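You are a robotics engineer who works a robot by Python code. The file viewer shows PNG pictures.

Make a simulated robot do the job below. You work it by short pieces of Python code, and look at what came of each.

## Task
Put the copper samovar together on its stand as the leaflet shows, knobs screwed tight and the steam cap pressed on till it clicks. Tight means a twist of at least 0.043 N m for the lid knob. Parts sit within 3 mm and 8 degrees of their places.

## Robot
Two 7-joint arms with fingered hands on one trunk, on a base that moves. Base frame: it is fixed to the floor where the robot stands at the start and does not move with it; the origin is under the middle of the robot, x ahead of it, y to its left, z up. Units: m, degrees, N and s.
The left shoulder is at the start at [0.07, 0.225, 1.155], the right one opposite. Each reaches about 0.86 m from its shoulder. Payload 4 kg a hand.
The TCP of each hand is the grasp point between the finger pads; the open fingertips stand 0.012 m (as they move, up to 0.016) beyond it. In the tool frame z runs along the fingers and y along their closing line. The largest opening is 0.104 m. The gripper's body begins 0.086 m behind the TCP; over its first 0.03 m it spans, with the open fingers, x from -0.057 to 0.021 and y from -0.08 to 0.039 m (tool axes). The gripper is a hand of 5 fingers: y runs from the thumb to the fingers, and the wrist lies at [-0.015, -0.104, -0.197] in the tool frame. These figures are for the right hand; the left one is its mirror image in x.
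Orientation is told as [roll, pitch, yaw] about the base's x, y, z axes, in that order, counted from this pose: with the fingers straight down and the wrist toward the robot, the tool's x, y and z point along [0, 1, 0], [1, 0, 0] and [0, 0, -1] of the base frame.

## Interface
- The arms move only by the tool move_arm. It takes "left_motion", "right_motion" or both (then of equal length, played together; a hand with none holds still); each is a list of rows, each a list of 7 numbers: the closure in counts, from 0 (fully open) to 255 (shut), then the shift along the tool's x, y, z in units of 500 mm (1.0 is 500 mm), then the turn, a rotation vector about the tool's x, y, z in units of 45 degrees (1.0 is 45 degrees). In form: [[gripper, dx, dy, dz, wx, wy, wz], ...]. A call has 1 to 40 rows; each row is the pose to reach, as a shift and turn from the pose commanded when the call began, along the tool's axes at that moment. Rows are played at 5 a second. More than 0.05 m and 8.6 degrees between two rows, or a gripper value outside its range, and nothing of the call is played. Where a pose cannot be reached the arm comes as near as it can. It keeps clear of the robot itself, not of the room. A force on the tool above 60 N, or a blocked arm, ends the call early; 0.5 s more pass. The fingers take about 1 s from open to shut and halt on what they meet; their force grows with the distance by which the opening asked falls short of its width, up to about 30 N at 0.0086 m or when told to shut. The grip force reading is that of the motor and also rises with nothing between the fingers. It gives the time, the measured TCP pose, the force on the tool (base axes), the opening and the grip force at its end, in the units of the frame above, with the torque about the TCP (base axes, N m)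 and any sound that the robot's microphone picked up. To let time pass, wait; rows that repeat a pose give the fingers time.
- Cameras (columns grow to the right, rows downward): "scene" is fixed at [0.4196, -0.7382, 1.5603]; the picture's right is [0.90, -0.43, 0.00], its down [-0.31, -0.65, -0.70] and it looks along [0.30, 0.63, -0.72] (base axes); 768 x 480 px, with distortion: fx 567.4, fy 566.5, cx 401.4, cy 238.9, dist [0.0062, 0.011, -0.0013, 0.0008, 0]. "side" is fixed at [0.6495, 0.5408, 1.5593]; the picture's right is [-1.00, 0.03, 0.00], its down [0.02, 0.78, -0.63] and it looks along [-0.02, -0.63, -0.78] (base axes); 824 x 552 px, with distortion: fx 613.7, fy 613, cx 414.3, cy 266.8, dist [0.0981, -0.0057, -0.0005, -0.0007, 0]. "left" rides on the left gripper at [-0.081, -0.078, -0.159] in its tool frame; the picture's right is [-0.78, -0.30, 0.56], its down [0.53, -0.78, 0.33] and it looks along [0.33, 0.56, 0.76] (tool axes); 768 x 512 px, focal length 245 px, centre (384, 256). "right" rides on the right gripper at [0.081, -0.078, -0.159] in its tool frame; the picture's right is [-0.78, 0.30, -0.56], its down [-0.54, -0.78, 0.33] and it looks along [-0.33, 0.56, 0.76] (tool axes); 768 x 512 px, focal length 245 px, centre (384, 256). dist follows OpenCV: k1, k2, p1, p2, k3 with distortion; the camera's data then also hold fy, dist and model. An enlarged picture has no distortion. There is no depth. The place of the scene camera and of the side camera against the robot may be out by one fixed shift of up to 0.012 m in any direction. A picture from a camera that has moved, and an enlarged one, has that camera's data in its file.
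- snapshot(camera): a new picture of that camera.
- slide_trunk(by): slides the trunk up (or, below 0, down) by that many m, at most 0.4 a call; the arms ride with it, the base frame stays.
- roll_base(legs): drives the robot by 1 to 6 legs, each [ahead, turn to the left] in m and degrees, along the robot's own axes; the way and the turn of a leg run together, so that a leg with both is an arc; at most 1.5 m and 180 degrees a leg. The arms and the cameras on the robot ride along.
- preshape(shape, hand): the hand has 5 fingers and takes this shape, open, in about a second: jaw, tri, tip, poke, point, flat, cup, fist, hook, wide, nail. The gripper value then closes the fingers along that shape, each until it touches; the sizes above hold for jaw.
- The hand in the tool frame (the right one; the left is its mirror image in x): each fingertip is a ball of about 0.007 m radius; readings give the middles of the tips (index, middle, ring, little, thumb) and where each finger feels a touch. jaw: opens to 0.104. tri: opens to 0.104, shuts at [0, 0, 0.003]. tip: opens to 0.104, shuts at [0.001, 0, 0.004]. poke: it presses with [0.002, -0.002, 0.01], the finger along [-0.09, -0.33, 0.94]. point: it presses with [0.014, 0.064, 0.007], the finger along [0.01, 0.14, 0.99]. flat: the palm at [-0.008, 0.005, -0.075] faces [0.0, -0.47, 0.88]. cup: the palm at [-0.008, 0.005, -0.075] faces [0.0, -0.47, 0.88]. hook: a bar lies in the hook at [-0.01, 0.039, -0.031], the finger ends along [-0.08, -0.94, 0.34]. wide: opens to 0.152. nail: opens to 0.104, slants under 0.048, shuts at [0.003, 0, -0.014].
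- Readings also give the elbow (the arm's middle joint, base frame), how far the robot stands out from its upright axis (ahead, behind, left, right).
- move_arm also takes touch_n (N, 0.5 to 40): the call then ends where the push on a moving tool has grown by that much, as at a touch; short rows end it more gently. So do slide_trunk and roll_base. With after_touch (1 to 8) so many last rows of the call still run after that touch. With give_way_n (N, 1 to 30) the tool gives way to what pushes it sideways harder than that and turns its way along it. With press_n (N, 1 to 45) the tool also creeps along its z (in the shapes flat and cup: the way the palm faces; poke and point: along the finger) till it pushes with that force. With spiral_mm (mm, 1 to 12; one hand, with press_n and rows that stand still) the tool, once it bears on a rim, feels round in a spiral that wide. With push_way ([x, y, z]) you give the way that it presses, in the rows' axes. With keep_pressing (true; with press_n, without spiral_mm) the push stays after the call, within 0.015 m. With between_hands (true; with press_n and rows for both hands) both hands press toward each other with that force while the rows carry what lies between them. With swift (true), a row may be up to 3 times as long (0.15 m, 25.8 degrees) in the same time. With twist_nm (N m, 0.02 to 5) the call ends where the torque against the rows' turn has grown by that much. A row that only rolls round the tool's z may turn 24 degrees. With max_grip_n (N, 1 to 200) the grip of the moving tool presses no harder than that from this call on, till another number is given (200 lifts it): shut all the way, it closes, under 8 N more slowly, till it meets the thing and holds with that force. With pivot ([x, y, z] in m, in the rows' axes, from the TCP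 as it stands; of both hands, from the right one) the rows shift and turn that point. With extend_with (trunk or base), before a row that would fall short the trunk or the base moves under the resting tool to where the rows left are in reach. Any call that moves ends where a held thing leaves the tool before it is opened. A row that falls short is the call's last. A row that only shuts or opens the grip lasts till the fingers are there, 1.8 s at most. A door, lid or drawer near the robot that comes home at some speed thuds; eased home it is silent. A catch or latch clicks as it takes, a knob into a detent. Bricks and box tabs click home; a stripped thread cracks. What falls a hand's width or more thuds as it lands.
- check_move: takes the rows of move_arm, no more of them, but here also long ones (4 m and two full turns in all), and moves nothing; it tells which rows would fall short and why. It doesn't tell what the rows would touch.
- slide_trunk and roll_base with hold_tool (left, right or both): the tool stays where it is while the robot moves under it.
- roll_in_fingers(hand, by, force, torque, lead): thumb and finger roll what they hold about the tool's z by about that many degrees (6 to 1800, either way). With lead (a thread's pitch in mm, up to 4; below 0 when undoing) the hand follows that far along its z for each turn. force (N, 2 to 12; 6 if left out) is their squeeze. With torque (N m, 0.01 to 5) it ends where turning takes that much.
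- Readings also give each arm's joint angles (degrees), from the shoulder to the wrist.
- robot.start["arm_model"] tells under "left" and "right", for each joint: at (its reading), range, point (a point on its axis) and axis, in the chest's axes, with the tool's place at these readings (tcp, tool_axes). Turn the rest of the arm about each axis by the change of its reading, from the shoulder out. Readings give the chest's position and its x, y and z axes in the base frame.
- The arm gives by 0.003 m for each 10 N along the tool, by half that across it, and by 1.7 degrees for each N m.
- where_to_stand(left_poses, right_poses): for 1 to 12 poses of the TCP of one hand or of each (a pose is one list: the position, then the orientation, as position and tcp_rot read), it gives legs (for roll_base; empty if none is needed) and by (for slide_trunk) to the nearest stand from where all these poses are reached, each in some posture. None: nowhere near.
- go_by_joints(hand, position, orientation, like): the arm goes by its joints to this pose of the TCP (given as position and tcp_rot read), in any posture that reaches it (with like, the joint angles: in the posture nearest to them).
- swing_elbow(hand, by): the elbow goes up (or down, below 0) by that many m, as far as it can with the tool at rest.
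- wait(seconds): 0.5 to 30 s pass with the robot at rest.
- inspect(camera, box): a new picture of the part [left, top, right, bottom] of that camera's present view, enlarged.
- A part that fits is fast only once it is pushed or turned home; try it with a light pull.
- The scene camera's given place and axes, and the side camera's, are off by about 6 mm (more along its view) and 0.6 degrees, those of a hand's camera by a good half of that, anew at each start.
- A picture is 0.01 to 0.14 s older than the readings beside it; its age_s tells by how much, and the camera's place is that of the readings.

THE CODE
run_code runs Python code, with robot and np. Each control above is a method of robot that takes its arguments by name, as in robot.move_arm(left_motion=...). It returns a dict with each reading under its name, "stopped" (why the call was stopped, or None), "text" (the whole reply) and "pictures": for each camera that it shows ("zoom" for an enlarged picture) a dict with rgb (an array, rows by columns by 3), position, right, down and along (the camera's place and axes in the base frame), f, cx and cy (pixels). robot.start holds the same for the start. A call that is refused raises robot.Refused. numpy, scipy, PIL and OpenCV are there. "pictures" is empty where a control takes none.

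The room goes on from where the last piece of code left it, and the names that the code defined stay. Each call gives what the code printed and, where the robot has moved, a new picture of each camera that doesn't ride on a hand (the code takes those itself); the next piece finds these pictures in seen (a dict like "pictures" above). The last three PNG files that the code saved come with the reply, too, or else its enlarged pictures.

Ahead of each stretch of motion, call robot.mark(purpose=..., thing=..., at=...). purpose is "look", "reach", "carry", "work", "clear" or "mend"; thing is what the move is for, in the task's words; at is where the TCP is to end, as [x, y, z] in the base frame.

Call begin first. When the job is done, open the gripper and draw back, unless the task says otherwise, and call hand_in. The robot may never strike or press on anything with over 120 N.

Request:
begin()

```text
The code runs in /workdir/runs/start0.
t: 0.0
left_position: [0.4477, 0.1528, 1.0369]
left_tcp_rot: [0.1, 0.0, -0.1]
left_force: [0.7, 0.0, 0.7]
left_torque: [-0.02, 0.03, -0.01]
left_opening: 0.1035
left_gripper_force: 0.1
left_shape: jaw
left_fingertips: [[-0.0058, 0.0578, 0.0031], [0.0114, 0.0584, 0.0038], [0.0288, 0.0598, -0.0005], [0.0429, 0.0571, -0.0187], [0.0003, -0.0594, 0.0023]]
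left_joint angles: [66.0, 39.8, -45.0, 133.6, 54.7, -115.2, 67.3]
left_elbow: [0.3177, 0.4243, 1.0621]
right_position: [0.5103, -0.2113, 1.1161]
right_tcp_rot: [0.0, -0.1, -0.1]
right_force: [-0.2, -0.1, -0.5]
right_torque: [-0.04, 0.01, 0.02]
right_opening: 0.1036
right_gripper_force: 0.0
right_shape: jaw
right_fingertips: [[0.006, 0.0581, 0.0028], [-0.0112, 0.0588, 0.0033], [-0.0282, 0.0591, -0.0008], [-0.0431, 0.0572, -0.0193], [0.0, -0.0589, 0.0018]]
right_joint angles: [87.0, 50.3, -54.8, 116.7, 69.0, -102.6, 56.4]
right_elbow: [0.2941, -0.4657, 1.1555]
trunk travel left (down, up): [-0.65, 0.29]
robot x, y, heading: [0.0011, -0.0027, -0.1]
stands out: [0.585, 0.27, 0.503, 0.546]
chest position: [0.0003, 0.001, 1.1551]
chest axes: [[1.0, 0.0, -0.0002], [0.0, 1.0, 0.0], [0.0002, 0.0, 1.0]]
at 0 s; pictures: scene, side
```

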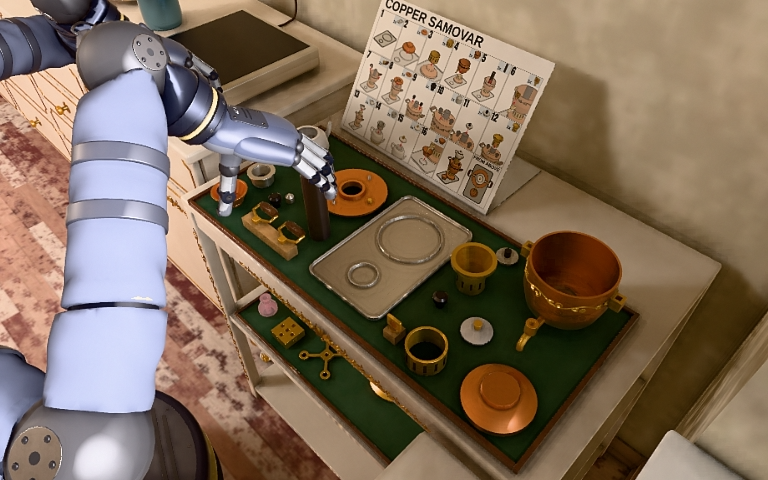

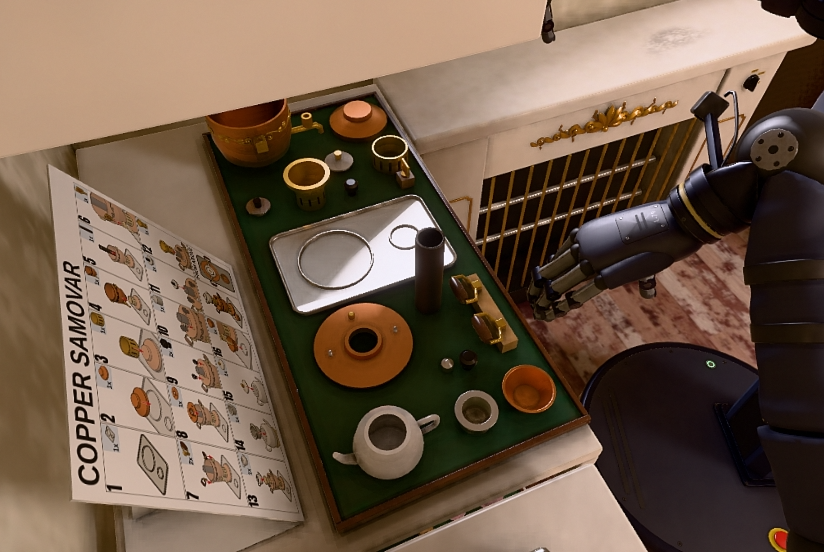

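```python
from PIL import Image
import os
print(robot.start.keys())
print(robot.start["arm_model"])
def save(p,name):
    Image.fromarray(np.asarray(p['rgb']).astype(np.uint8)).save(name)
r=robot.inspect(camera="scene", box=[335,0,560,215])
print(r.keys()); print(r['text'])
z=r['pictures']['zoom']; print({k:(v if k!='rgb' else v.shape) for k,v in z.items()})
save(z,'leaf.png')
```

```text
dict_keys(['stopped', 'text', 't', 'left_position', 'left_tcp_rot', 'left_force', 'left_torque', 'left_opening', 'left_gripper_force', 'left_shape', 'left_fingertips', 'left_joint angles', 'left_elbow', 'right_position', 'right_tcp_rot', 'right_force', 'right_torque', 'right_opening', 'right_gripper_force', 'right_shape', 'right_fingertips', 'right_joint angles', 'right_elbow', 'trunk travel left (down, up)', 'robot x, y, heading', 'stands out', 'chest position', 'chest axes', 'pictures', 'arm_model'])
{'left': {'at': [66.04, 39.79, -45.0, 133.58, 54.72, -115.17, 67.27], 'range': [[-66.0, 170.0], [-23.0, 147.0], [-147.0, 147.0], [2.0, 144.0], [-164.0, 164.0], [-115.0, 115.0], [-172.0, 172.0]], 'point': [[0.0698, 0.155, 0.0001], [0.0698, 0.225, 0.0001], [0.1393, 0.2884, -0.0308], [0.3156, 0.4253, -0.0936], [0.3377, 0.3443, -0.0372], [0.3427, 0.1683, 0.0788], [0.3758, 0.1683, 0.0349]], 'axis': [[0.0, -1.0, 0.0], [0.406, 0.0, 0.9139], [-0.7023, -0.6399, 0.312], [0.1265, -0.5434, -0.8299], [-0.0234, 0.8347, -0.5502], [-0.7365, -0.3866, -0.5552], [-0.6019, 0.0, 0.7985]], 'slides': [False, False, False, False, False, False, False], 'tcp': [0.4471, 0.1533, -0.1184], 'tool_axes': [[-0.0001, 1.0, 0.0], [1.0, 0.0001, 0.0002], [0.0002, 0.0, -1.0]]}, 'right': {'at': [87.0, 50.28, -54.82, 116.69, 68.96, -102.61, 56.36], 'range': [[-66.0, 170.0], [-23.0, 147.0], [-147.0, 147.0], [2.0, 144.0], [-164.0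, 164.0], [-115.0, 115.0], [-172.0, 172.0]], 'point': [[0.0698, -0.155, 0.0001], [0.0698, -0.225, 0.0001], [0.133, -0.3011, -0.0032], [0.2935, -0.4684, -0.0001], [0.3407, -0.3969, 0.0538], [0.4042, -0.2257, 0.1591], [0.4373, -0.2257, 0.1152]], 'axis': [[0.0, -1.0, 0.0], [-0.0522, 0.0, -0.9986], [0.6381, -0.7692, -0.0333], [-0.3999, -0.3682, 0.8394], [0.3012, 0.8121, 0.4997], [0.6643, -0.5546, 0.501], [0.6018, -0.0006, -0.7986]], 'slides': [False, False, False, False, False, False, False], 'tcp': [0.5087, -0.2108, -0.0381], 'tool_axes': [[0.0011, 1.0, 0.0], [1.0, -0.0011, 0.0], [0.0, 0.0, -1.0]]}}
dict_keys(['stopped', 'text', '2.24 times; it has an f, cx and cy of its own', 'pictures'])
2.24 times; it has an f, cx and cy of its own
{'position': array([ 0.4196, -0.7382,  1.5603]), 'right': array([ 0.9041, -0.4274,  0.    ]), 'down': array([-0.3073, -0.6499, -0.6951]), 'along': array([ 0.2971,  0.6284, -0.7189]), 'f': 1268.5, 'cx': 281.0, 'cy': 533.2, 'age_s': 0.101, 'rgb': (480, 768, 3)}
at 0 s; pictures: leaf.png
```

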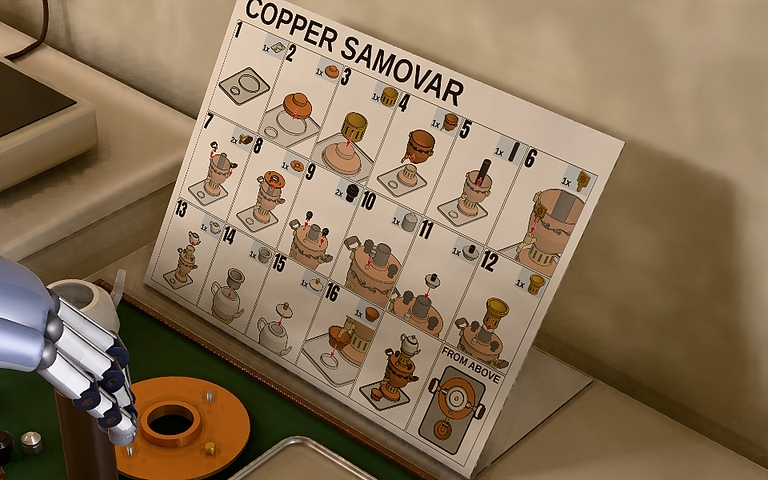

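```python
import cv2
def zoom(cam,box,name=None):
    r=robot.inspect(camera=cam, box=list(box))
    z=r['pictures']['zoom']
    if name: save(z,name)
    return z
zs=[]
for i,b in enumerate([[355,5,483,85],[435,35,563,115],[345,55,473,135]]):
    zs.append(zoom('scene',b,f'l{i}.png'))
```

```text
at 0 s; pictures: l0.png, l1.png, l2.png
```

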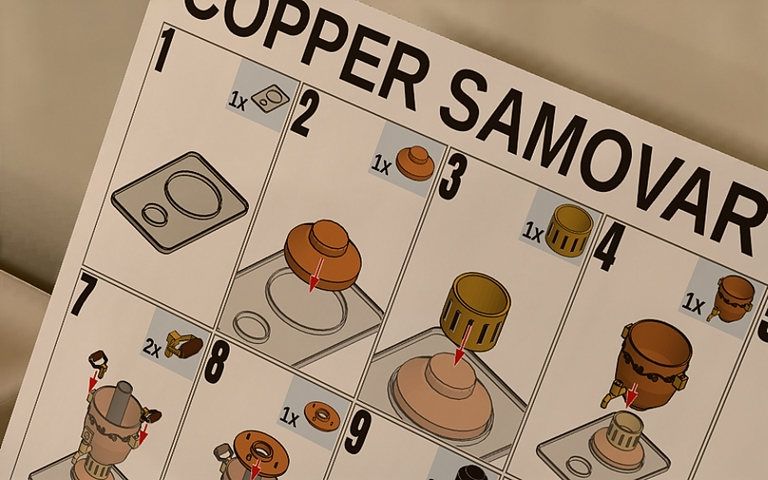

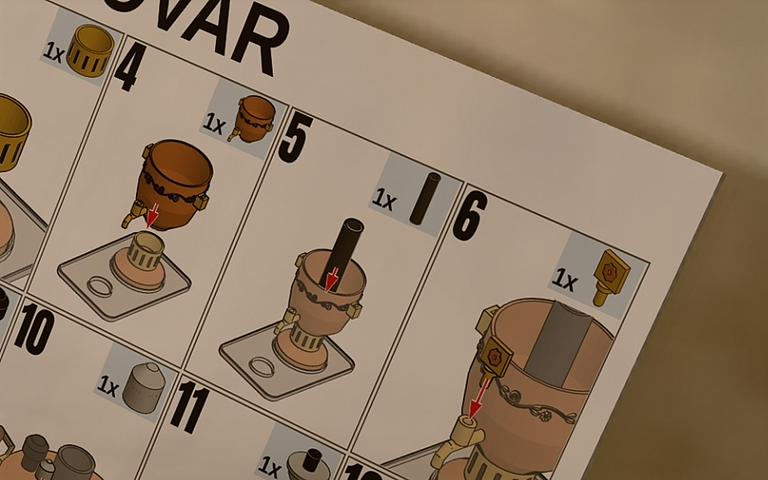

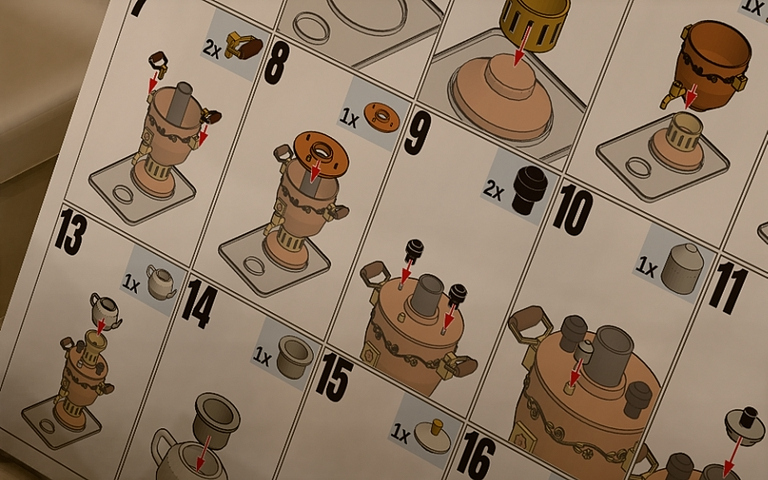

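```python
for i,b in enumerate([[415,85,543,165],[335,90,463,170],[400,135,528,215]]):
    zs.append(zoom('scene',b,f'l{i+3}.png'))
```

```text
at 0 s; pictures: l3.png, l4.png, l5.png
```

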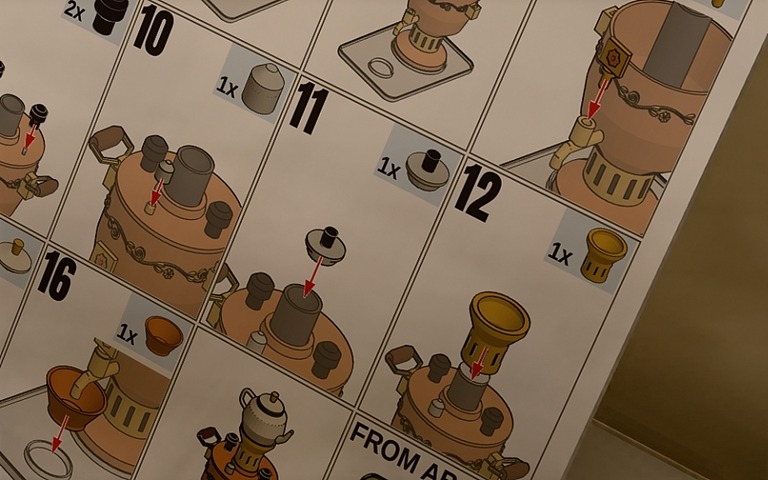

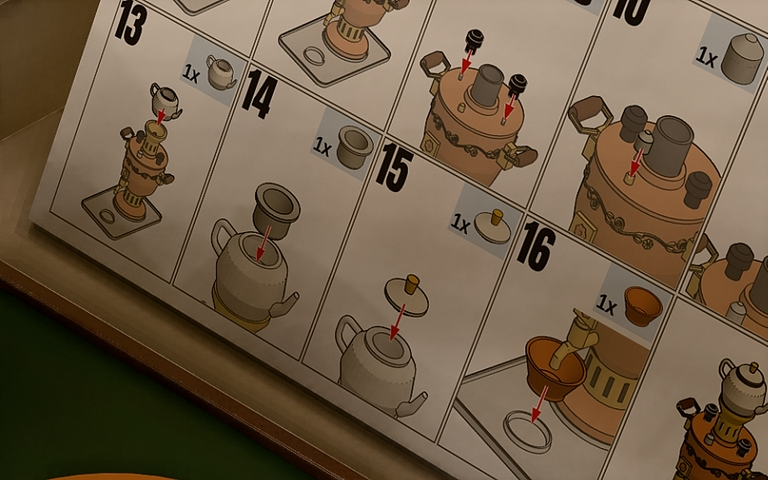

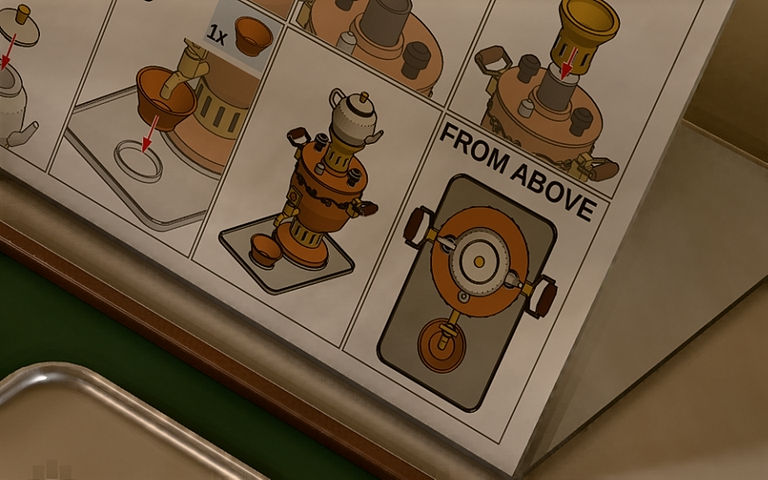

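```python
zoom('scene',[170,110,410,260],'a.png')
zoom('scene',[370,215,650,440],'b.png')
zoom('scene',[220,270,420,420],'c.png')
```

```text
at 0 s; pictures: a.png, b.png, c.png
```

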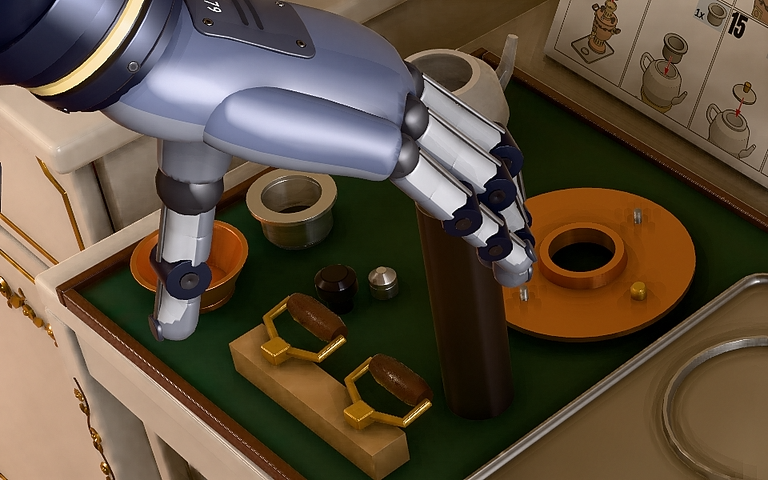

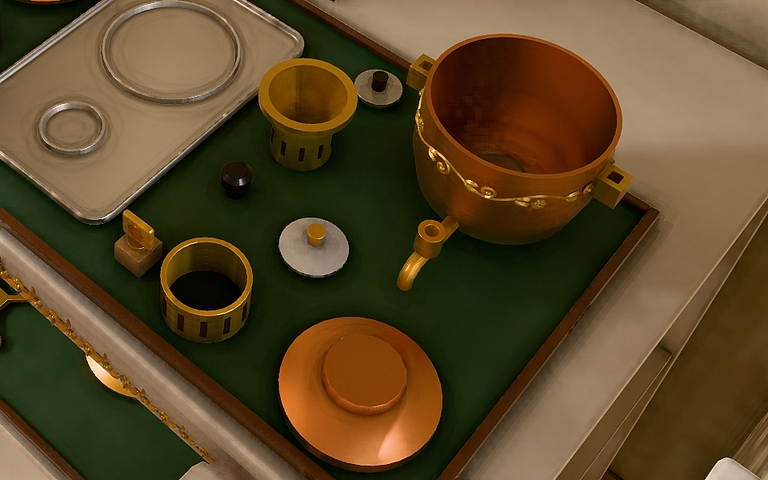

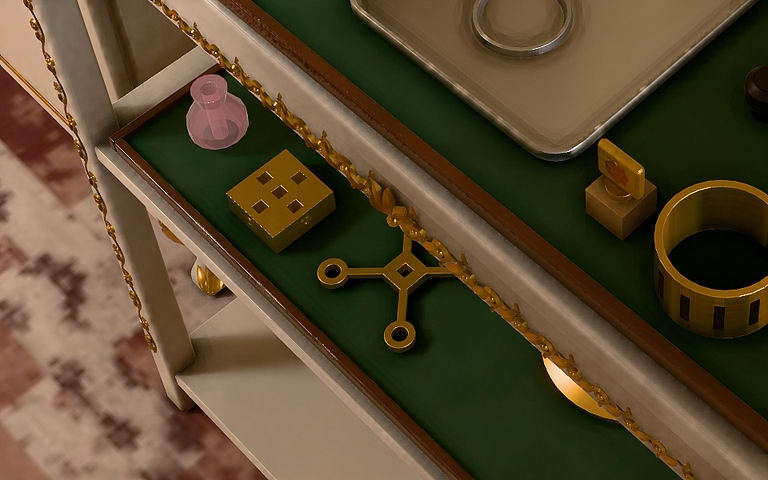

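```python
zoom('side',[200,80,440,240],'a.png')
zoom('side',[260,180,500,340],'b.png')
zoom('side',[300,290,580,490],'c.png')
```

```text
at 0 s; pictures: a.png, b.png, c.png
```

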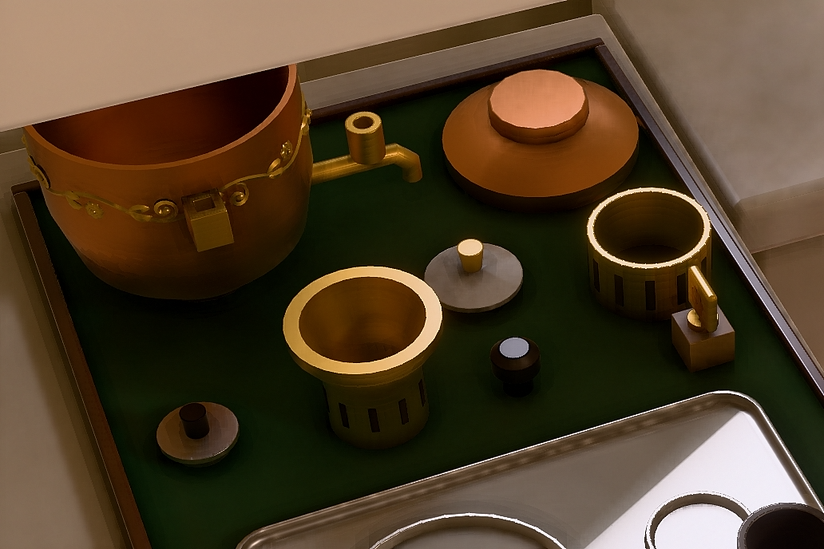

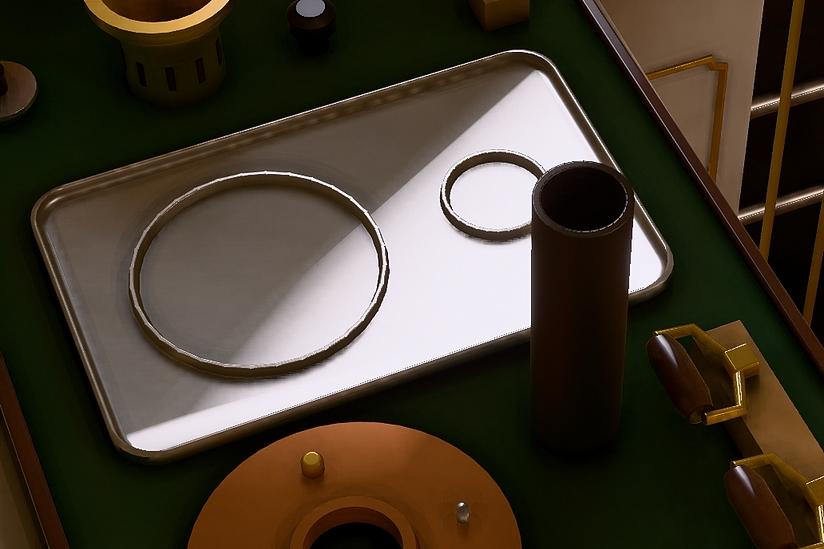

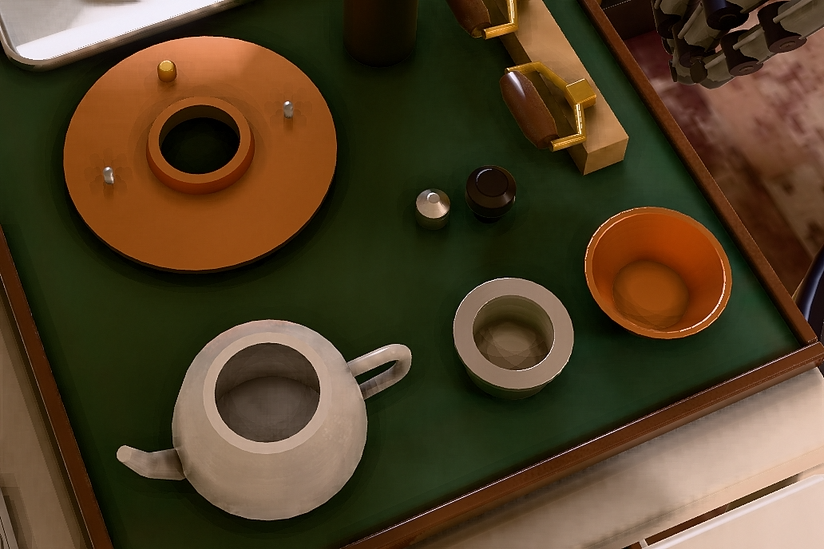

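```python
from scipy.spatial.transform import Rotation as Rot
from scipy.optimize import least_squares
np.set_printoptions(precision=4,suppress=True,linewidth=160)
for c,p in robot.start['pictures'].items():
    print(c,{k:(v if k!='rgb' else v.shape) for k,v in p.items()})
for c in ['left','right']:
    r=robot.snapshot(camera=c); p=r['pictures'][c]
    print(c,{k:(v if k!='rgb' else v.shape) for k,v in p.items()})
    save(p,c+'.png')
```

```text
scene {'position': array([ 0.4196, -0.7382,  1.5603]), 'right': array([ 0.9041, -0.4274,  0.    ]), 'down': array([-0.3073, -0.6499, -0.6951]), 'along': array([ 0.2971,  0.6284, -0.7189]), 'f': 567.4, 'cx': 401.4, 'cy': 238.9, 'fy': 566.5, 'dist': array([ 0.0062,  0.011 , -0.0013,  0.0008,  0.    ]), 'model': 'radial', 'age_s': 0.101, 'rgb': (480, 768, 3)}
right {'position': array([ 0.4305, -0.1296,  1.2749]), 'right': array([ 0.2954, -0.7759,  0.5575]), 'down': array([-0.7776, -0.5342, -0.3314]), 'along': array([ 0.5549, -0.3356, -0.7612]), 'f': 244.9, 'cx': 384.0, 'cy': 256.0, 'age_s': 0.09, 'rgb': (512, 768, 3)}
left {'position': array([0.3675, 0.072 , 1.1951]), 'right': array([-0.2978, -0.7747, -0.5579]), 'down': array([-0.777 ,  0.5362, -0.3298]), 'along': array([ 0.5546,  0.3353, -0.7616]), 'f': 244.9, 'cx': 384.0, 'cy': 256.0, 'age_s': 0.089, 'rgb': (512, 768, 3)}
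side {'position': array([0.6495, 0.5408, 1.5593]), 'right': array([-0.9996,  0.0284,  0.    ]), 'down': array([ 0.0221,  0.7778, -0.6281]), 'along': array([-0.0178, -0.6278, -0.7781]), 'f': 613.7, 'cx': 414.3, 'cy': 266.8, 'fy': 613.0, 'dist': array([ 0.0981, -0.0057, -0.0005, -0.0007,  0.    ]), 'model': 'radial', 'age_s': 0.091, 'rgb': (552, 824, 3)}
left {'position': array([0.3675, 0.072 , 1.1951]), 'right': array([-0.2978, -0.7747, -0.5579]), 'down': array([-0.777 ,  0.5362, -0.3298]), 'along': array([ 0.5546,  0.3353, -0.7616]), 'f': 244.9, 'cx': 384.0, 'cy': 256.0, 'age_s': 0.089, 'rgb': (512, 768, 3)}
right {'position': array([ 0.4305, -0.1296,  1.2749]), 'right': array([ 0.2954, -0.7759,  0.5575]), 'down': array([-0.7776, -0.5342, -0.3314]), 'along': array([ 0.5549, -0.3356, -0.7612]), 'f': 244.9, 'cx': 384.0, 'cy': 256.0, 'age_s': 0.09, 'rgb': (512, 768, 3)}
at 0 s; pictures: left.png, right.png
```

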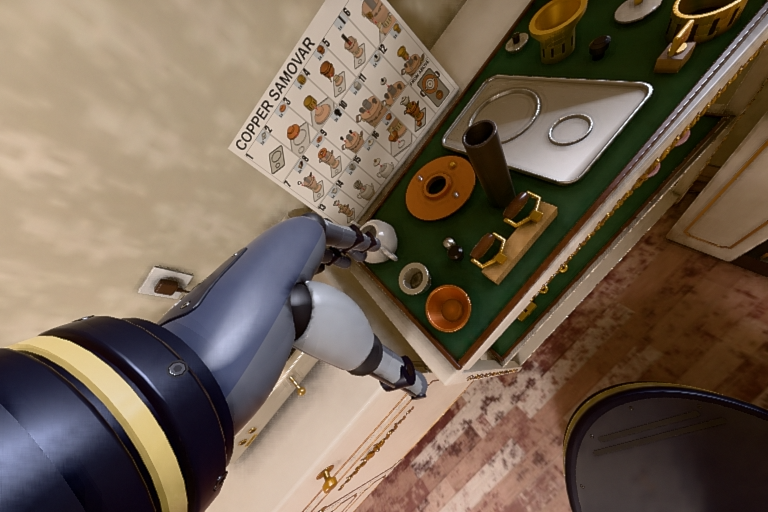

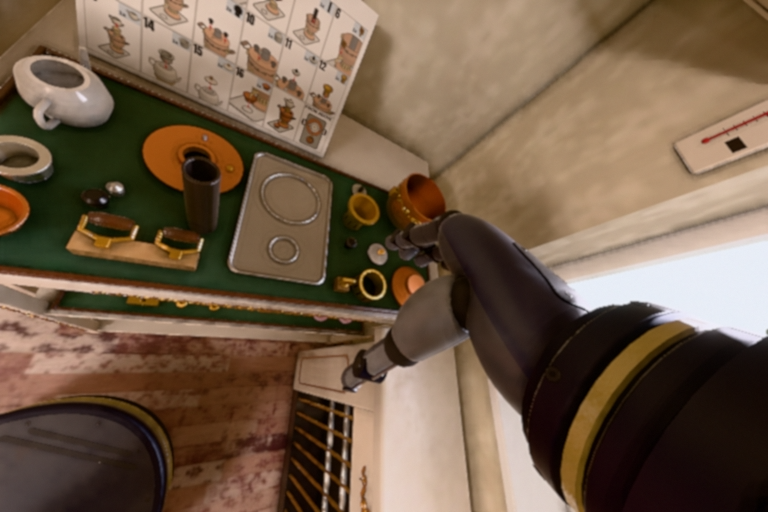

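```python
def camR(p): 
    R=np.array([p['right'],p['down'],p['along']],float)
    u,s,vt=np.linalg.svd(R); return u@vt
def norm_xy(p,uv):
    uv=np.atleast_2d(np.array(uv,float))
    if 'dist' in p:
        K=np.array([[p['f'],0,p['cx']],[0,p.get('fy',p['f']),p['cy']],[0,0,1]])
        return cv2.undistortPoints(uv.reshape(-1,1,2),K,np.array(p['dist'],float)).reshape(-1,2)
    return np.c_[(uv[:,0]-p['cx'])/p['f'],(uv[:,1]-p['cy'])/p.get('fy',p['f'])]
def ray(p,uv):
    n=norm_xy(p,uv)[0]; d=camR(p).T@np.array([n[0],n[1],1.]); return np.array(p['position'],float),d/np.linalg.norm(d)
def proj(p,X):
    X=np.atleast_2d(np.array(X,float)); c=(X-p['position'])@camR(p).T
    if 'dist' in p:
        K=np.array([[p['f'],0,p['cx']],[0,p.get('fy',p['f']),p['cy']],[0,0,1]])
        return cv2.projectPoints(c.reshape(-1,1,3),np.zeros(3),np.zeros(3),K,np.array(p['dist'],float))[0].reshape(-1,2)
    return np.c_[p['f']*c[:,0]/c[:,2]+p['cx'],p.get('fy',p['f'])*c[:,1]/c[:,2]+p['cy']]
def tri(obs):
    A=np.zeros((3,3));b=np.zeros(3);rs=[]
    for p,uv in obs:
        o,d=ray(p,uv);M=np.eye(3)-np.outer(d,d);A+=M;b+=M@o;rs.append((o,M))
    X=np.linalg.solve(A,b)
    return X,np.array([np.linalg.norm(M@(X-o)) for o,M in rs])
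def onz(p,uv,z):
    o,d=ray(p,uv);return o+d*(z-o[2])/d[2]
P0=robot.start['pictures']
sc,sd,L0,R0=P0['scene'],P0['side'],P0['left'],P0['right']
pts={'bigring':[(410,239),(336,259),(505,117),(290,197)],
'smallring':[(363,274),(405,236),(571,129),(283,249)],
'lidhole':[(352,188),(363,339),(436,183),None],
'cap':[(290,197),(447,362),(449,243),(115,187)],
'tplid':[(478,323),(337,153),None,(381,251)],
'foot':[(501,387),(357,111),None,(414,285)],
'neck':[(426,344),(389,146),None,(373,284)],
'crown':[(474,259),(307,173),(557,12),(363,208)],
'strainer':[(261,170),(477,410),(414,278),None],
'chim':[None,(429,238),(481,133),(201,170)],
}
for k,v in pts.items():
    X,e=tri([(p,u) for p,u in zip([sc,sd,L0,R0],v) if u]);print(k,X,e*1000)
```

```text
bigring [ 0.7525 -0.0849  0.8089] [7.4939 3.5367 2.7014 4.9989]
smallring [ 0.6419 -0.1294  0.8104] [8.5797 3.8161 1.5856 3.6939]
lidhole [0.7038 0.0767 0.8251] [8.2199 4.3723 4.3358]
cap [0.5877 0.1122 0.8146] [8.929  4.6471 2.9838 4.8452]
tplid [ 0.7598 -0.3142  0.8277] [6.768  3.7947 3.1096]
foot [ 0.7284 -0.4274  0.8327] [5.1547 2.2922 2.9467]
neck [ 0.6661 -0.3203  0.8376] [8.0627 4.2034 4.1168]
crown [ 0.8021 -0.2204  0.8678] [7.5666 1.9666 4.7625 1.5189]
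strainer [0.5539 0.1927 0.834 ] [7.441  5.9518 1.7582]
chim [0.6148 0.0011 0.9514] [0.5656 1.1456 0.9552]
at 0 s; pictures: none, as the robot has not moved
```

```python
import time
SZ={'scene':(768,480),'side':(824,552),'left':(768,512),'right':(768,512)}
def hires(cam,box,k=5.0):
    W,H=SZ[cam]; tw,th=W/k,H/k
    l,t,r_,b=box
    nx=max(1,int(np.ceil((r_-l)/(tw*0.9)))); ny=max(1,int(np.ceil((b-t)/(th*0.9))))
    xs=np.linspace(l,r_-tw,nx) if nx>1 else [ (l+r_-tw)/2 ]
    ys=np.linspace(t,b-th,ny) if ny>1 else [ (t+b-th)/2 ]
    tiles=[]
    for y in ys:
        for x in xs:
            x=float(np.clip(x,0,W-tw)); y=float(np.clip(y,0,H-th))
            tiles.append(robot.inspect(camera=cam,box=[int(round(x)),int(round(y)),int(round(x+tw)),int(round(y+th))])['pictures']['zoom'])
    if len(tiles)==1:
        z=dict(tiles[0]); z['cam']=cam; return z
    f=tiles[0]['f']
    x0=min(-z['cx']/z['f'] for z in tiles);x1=max((W-z['cx'])/z['f'] for z in tiles)
    y0=min(-z['cy']/z['f'] for z in tiles);y1=max((H-z['cy'])/z['f'] for z in tiles)
    w,h=int((x1-x0)*f),int((y1-y0)*f); cx,cy=-x0*f,-y0*f
    out=np.zeros((h,w,3),np.uint8)
    for z in tiles:
        s=f/z['f']; M=np.array([[s,0,cx-s*z['cx']],[0,s,cy-s*z['cy']]])
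        im=cv2.warpAffine(np.asarray(z['rgb']).astype(np.uint8),M,(w,h),flags=cv2.INTER_LINEAR)
        m=np.zeros((H,W),np.uint8);m[2:-2,2:-2]=255
        m=cv2.warpAffine(m,M,(w,h),flags=cv2.INTER_NEAREST)>0
        out[m]=im[m]
    p={k_:tiles[0][k_] for k_ in ['position','right','down','along']}
    p.update(f=f,cx=cx,cy=cy,rgb=out,cam=cam); return p
t0=time.time()
H0={}
H0['scene']=hires('scene',[175,0,650,480],5)
H0['side']=hires('side',[40,70,600,545],5)
H0['left']=hires('left',[220,0,768,380],5)
H0['right']=hires('right',[0,0,460,330],5)
print(time.time()-t0,[ (c,p['rgb'].shape,p['f']) for c,p in H0.items()])
Image.fromarray(H0['left']['rgb']).resize((1370,950)).save('a.png')
Image.fromarray(H0['right']['rgb']).resize((1380,990)).save('b.png')
```

```text
72.13336896896362 [('scene', (2399, 2370, 3), 2834.2), ('side', (2369, 2779, 3), 3090.9), ('left', (1896, 2734, 3), 1221.1), ('right', (1647, 2294, 3), 1221.1)]
at 0 s; pictures: a.png, b.png
```

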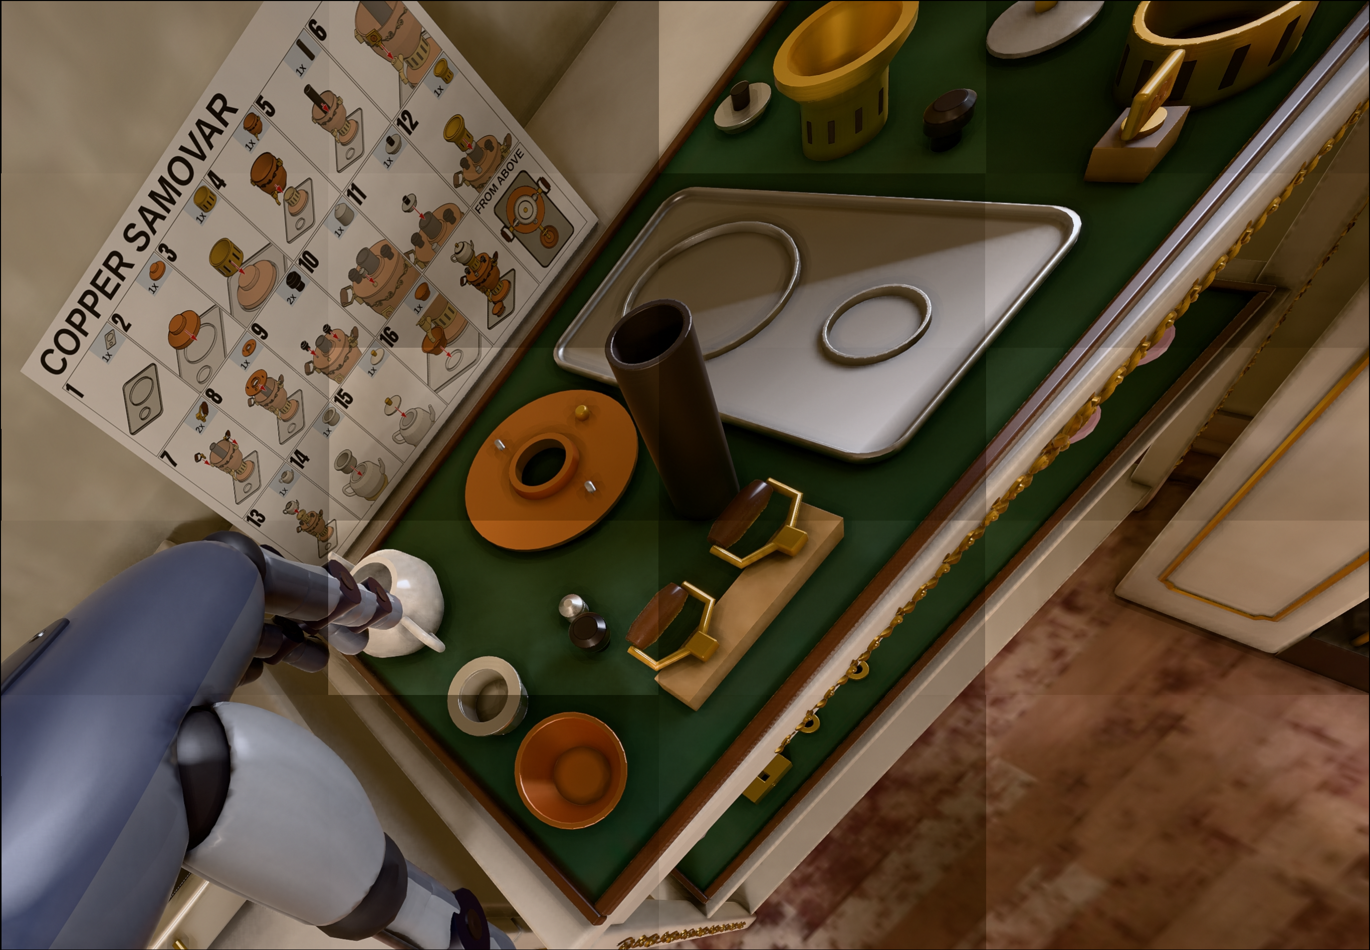

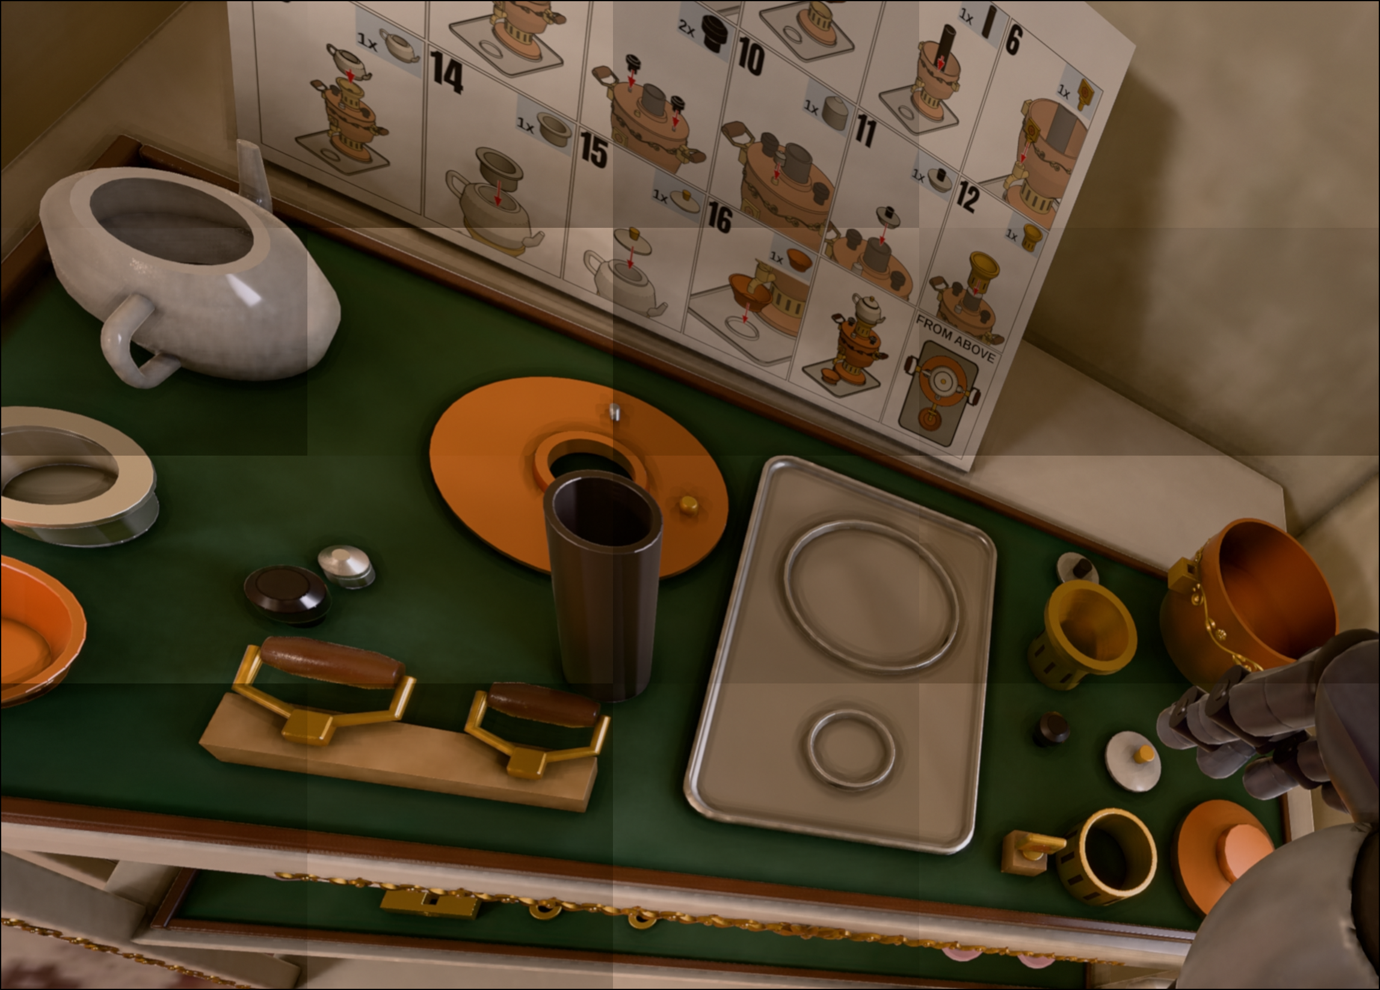

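```python
import pickle
pickle.dump(H0,open('H0.pkl','wb'))
Image.fromarray(H0['scene']['rgb']).resize((1185,1200)).save('a.png')
Image.fromarray(H0['side']['rgb']).resize((1390,1185)).save('b.png')
```

```text
at 0 s; pictures: a.png, b.png
```

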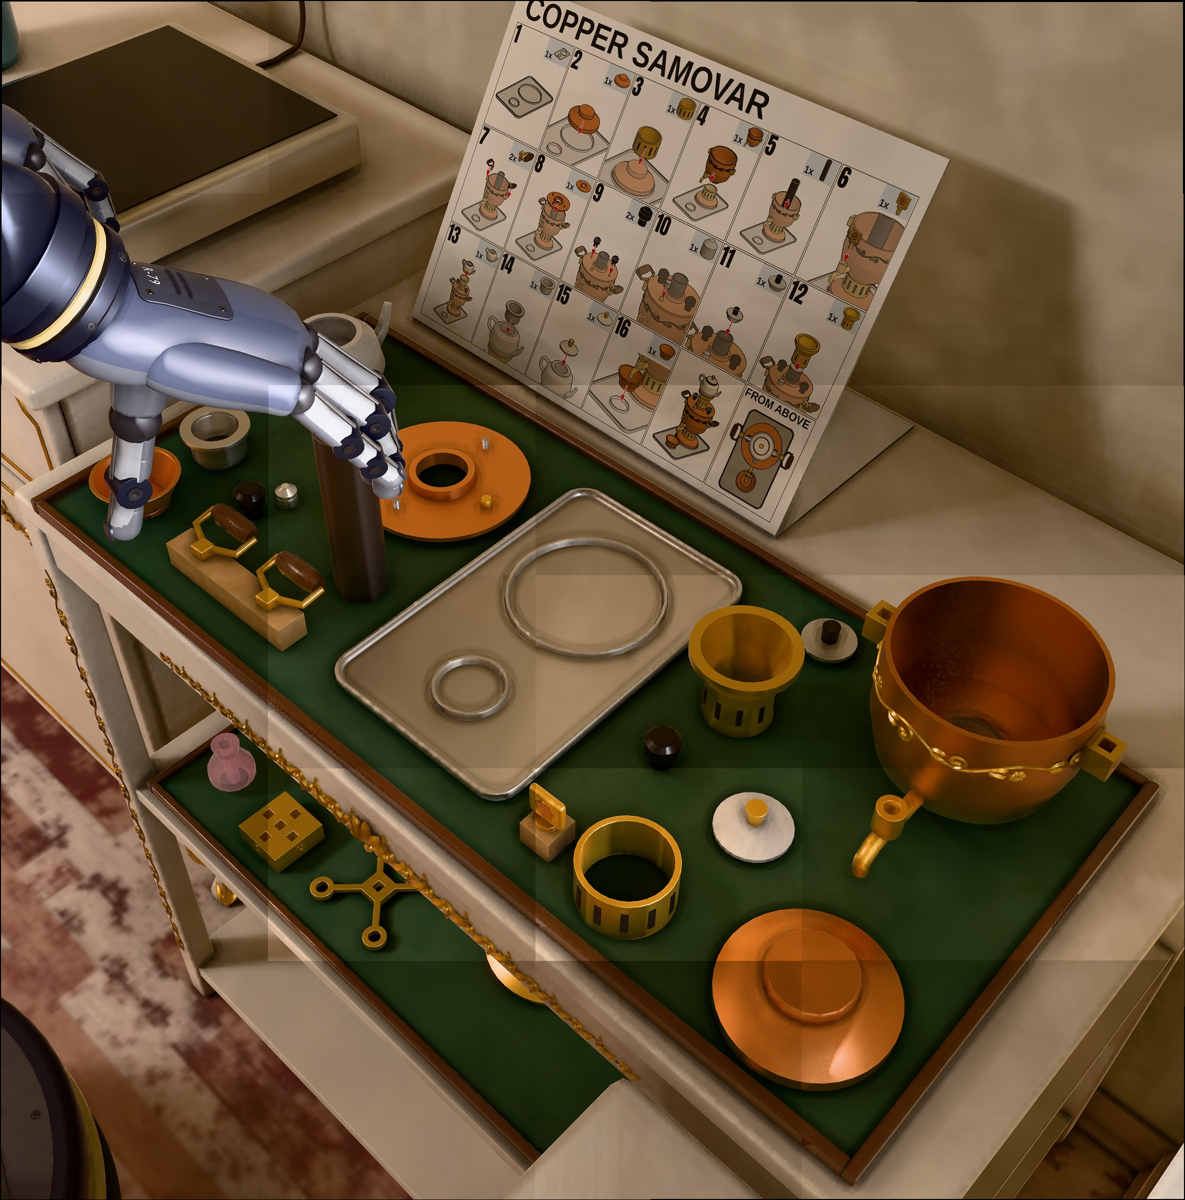

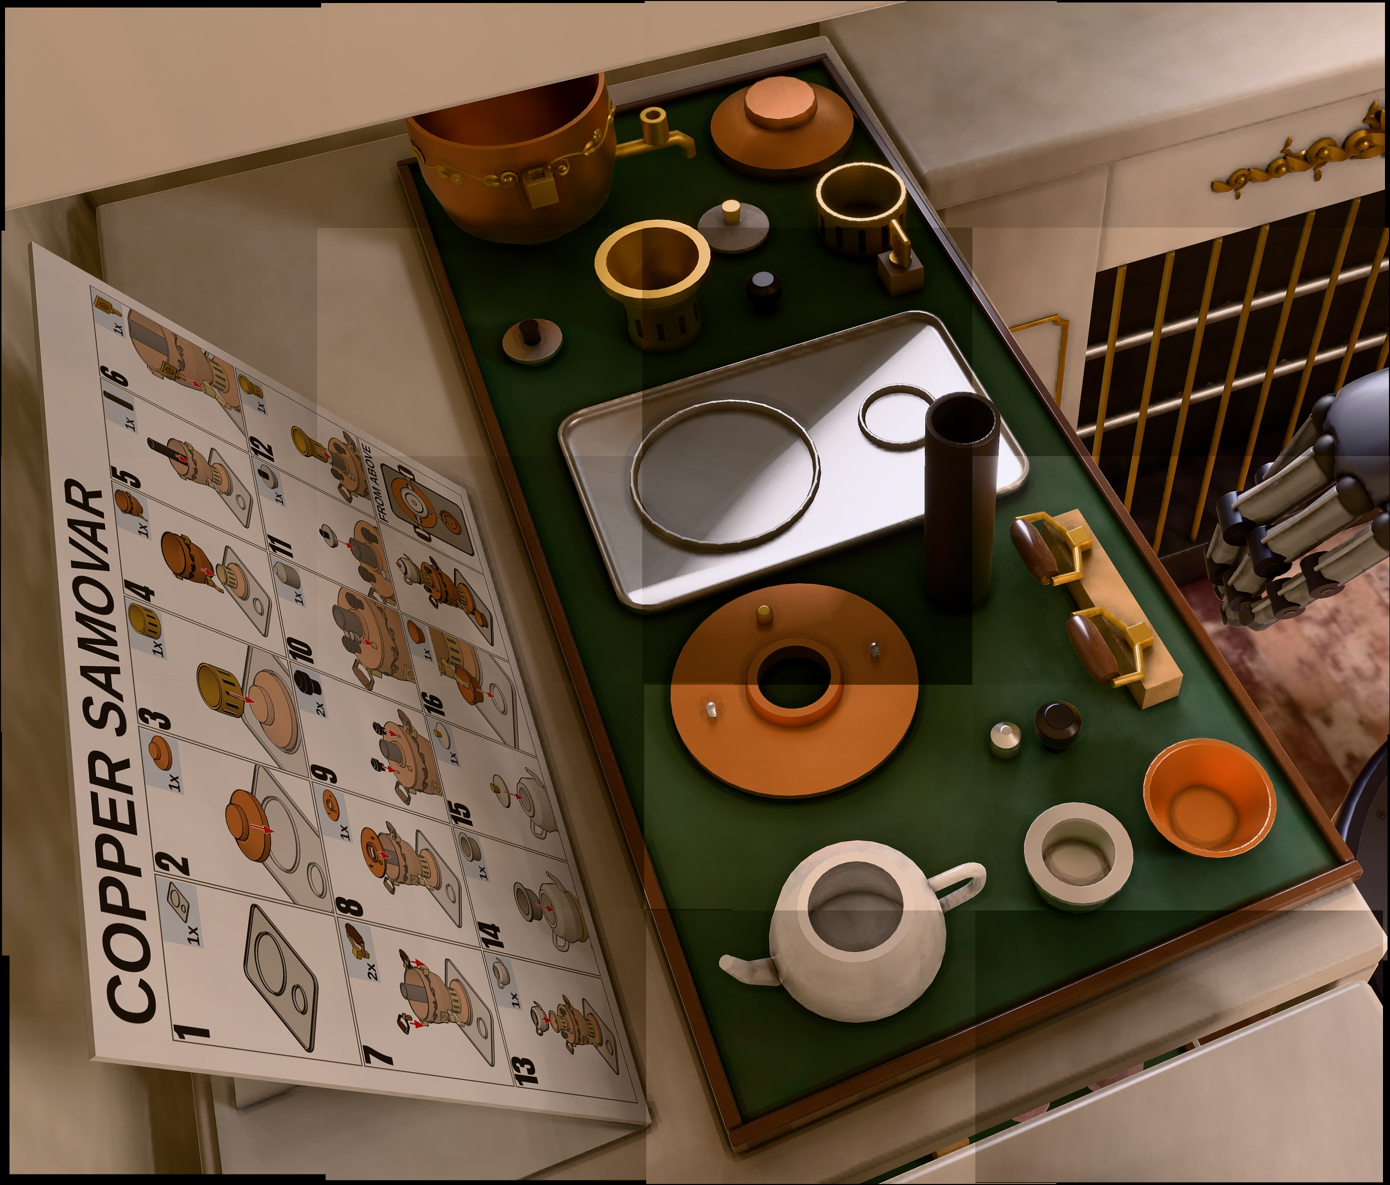

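```python
S={'scene':2.0,'side':2779/1390,'left':2734/1370,'right':2294/1380}
mp={'studA':dict(scene=(485,440),side=(711,706),left=(498,441),right=(615,407)),
'studB':dict(scene=(396,501),side=(874,646),left=(589,484)),
'vent':dict(scene=(486,499),side=(764,611),left=(581,410),right=(689,502)),
'cap':dict(scene=(286,489),side=(1005,734),left=(570,603),right=(343,558)),
'knob1':dict(scene=(248,491),side=(1058,716),left=(589,627),right=(283,584)),
'knob2':dict(scene=(663,738),side=(763,279),left=(957,101),right=(1054,724)),
'tplid':dict(scene=(756,808),side=(731,206),right=(1146,753)),
'damper':dict(scene=(831,625),side=(530,325),left=(739,87),right=(1085,566)),
'tap':dict(scene=(892,806),side=(653,115)),
'foot':dict(scene=(815,972),side=(780,98)),
'lTR':dict(scene=(949,159),side=(32,242),right=(1136,45)),
'lBR':dict(scene=(777,535),left=(598,220),right=(971,471)),
'lTL':dict(side=(89,1059),left=(21,370)),
'lBL':dict(scene=(413,318),side=(643,1123)),
'blk1':dict(scene=(166,546),side=(1183,678),left=(697,709),right=(199,742)),
'blk2':dict(scene=(271,629),side=(1079,509),left=(843,519),right=(588,796)),
'chim':dict(side=(962,417),left=(649,333),right=(603,512)),
'neck':dict(scene=(627,861),side=(861,192),right=(1118,853)),
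'crown':dict(scene=(746,649),side=(653,259),right=(1090,627)),
'strainer':dict(scene=(214,428),side=(1078,853),left=(485,696)),
}
def corr(p,x):
    # x: 3 shift (cam axes), 3 rotvec (cam axes)
    q=dict(p);R=camR(p);q['position']=np.array(p['position'])+R.T@x[:3]
    R2=Rot.from_rotvec(x[3:6]).as_matrix().T@R
    q['right'],q['down'],q['along']=R2;return q
cams=['scene','side','left','right']
names=list(mp)
X0=np.array([tri([(H0[c],np.array(u)*S[c]) for c,u in mp[n].items()])[0] for n in names])
def res(v,show=False):
    cs={c:corr(H0[c],v[6*i:6*i+6]) for i,c in enumerate(cams)}
    sh=v[24:27]
    for c in ['scene','side']: cs[c]['position']=cs[c]['position']+sh
    X=v[27:].reshape(-1,3);r=[]
    for n,x in zip(names,X):
        for c,u in mp[n].items():
            e=(proj(cs[c],x)[0]-np.array(u)*S[c]); r+=list(e/2.0)
            if show: print(n,c,e.round(1),end='; ')
        if show: print(x)
    for i,c in enumerate(cams):
        k=1 if i<2 else .55
        r+=list(v[6*i:6*i+3]/(0.004*k))+list(v[6*i+3:6*i+6]/np.radians(0.4*k))
    r+=list(sh/0.006)
    return np.array(r)
sol=least_squares(res,np.r_[np.zeros(27),X0.ravel()],loss='soft_l1',x_scale=0.001)
res(sol.x,True);print(sol.x[:24].reshape(4,6)*[1e3,1e3,1e3,57.3,57.3,57.3],sol.x[24:27])
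```

```text
studA scene [-0.2  0.3]; studA side [-0.8 -0.7]; studA left [1. 1.]; studA right [-0.4 -0.7]; [0.7533 0.0952 0.8217]
studB scene [-0.3 -0.9]; studB side [-0.3  0.4]; studB left [ 1.3 -0.1]; [0.6623 0.058  0.8213]
vent scene [-0.6  0.2]; vent side [-0.7  0.3]; vent left [ 1.7 -0.5]; vent right [-0.6 -0.7]; [0.7264 0.0312 0.8202]
cap scene [-0.9  0.7]; cap side [-0.9 -0.7]; cap left [1.  2.8]; cap right [ 0.3 -2.4]; [0.5905 0.1136 0.8153]
knob1 scene [ 0.  -2.2]; knob1 side [ 0.9 -0.3]; knob1 left [-2.8  2.1]; knob1 right [2.3 1.1]; [0.5613 0.1106 0.8282]
knob2 scene [-0.   0.1]; knob2 side [1.5 0.2]; knob2 left [-6.  -0.5]; knob2 right [3.1 4.1]; [ 0.7356 -0.2406  0.8283]
tplid scene [ 0.9 -0.6]; tplid side [ 0.5 -0. ]; tplid right [-0.6  0.8]; [ 0.7616 -0.3156  0.83  ]
damper scene [-0.7  0. ]; damper side [-0.9  0.5]; damper left [3.7 0.1]; damper right [ 0.1 -2.5]; [ 0.8914 -0.2011  0.827 ]
tap scene [-0.2  0.1]; tap side [-0.3 -0.1]; [ 0.8171 -0.3711  0.8686]
foot scene [-0.4  0.2]; foot side [-0.6 -0.2]; [ 0.7298 -0.431   0.8371]
lTR scene [-1.2 -0. ]; lTR side [-0.6 -0.3]; lTR right [0.2 0.7]; [ 1.0625 -0.0283  1.06  ]
lBR scene [0.3 1. ]; lBR left [ 0.4 -1.2]; lBR right [-4.1 -1.1]; [ 0.9245 -0.0815  0.798 ]
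lTL side [-0.2 -0.3]; lTL left [-0.1  0.9]; [0.9141 0.3665 1.0589]
lBL scene [ 3.6 -0.6]; lBL side [1.1 0.2]; [0.7754 0.3117 0.7972]
blk1 scene [-1.9  0.7]; blk1 side [0.1 0.2]; blk1 left [-11.7  -9.4]; blk1 right [-0.1  2.8]; [0.4881 0.0838 0.8211]
blk2 scene [ 9.1 -0.3]; blk2 side [-1.1 -0.8]; blk2 left [ 0.1 -0.2]; blk2 right [-16.7   2.5]; [ 0.5366 -0.0361  0.8252]
chim side [1.1 1.5]; chim left [ 0.8 -0.4]; chim right [ 0.7 -1.4]; [0.6119 0.002  0.9535]
neck scene [0.7 0.3]; neck side [ 0.7 -0.8]; neck right [-1.6 -0.7]; [ 0.6679 -0.3202  0.8373]
crown scene [ 0.1 -0.2]; crown side [0.9 1.4]; crown right [ 3.8 -0.6]; [ 0.8052 -0.2226  0.8644]
strainer scene [0.3 0.4]; strainer side [ 0.2 -0.1]; strainer left [-0.5  0.1]; [0.5581 0.1928 0.8296]
[[ 1.7797  0.2757  3.9773 -0.0023  0.4622 -0.0551]
 [ 1.6099 -1.5777 -3.7878  0.022   0.0873 -0.1049]
 [ 0.2743 -0.663   4.5652  0.1077  0.3107  0.0672]
 [ 0.6236  1.5399 -2.6102  0.0547 -0.1434 -0.0858]] [0.0018 0.0042 0.002 ]
at 0 s; pictures: none, as the robot has not moved
```

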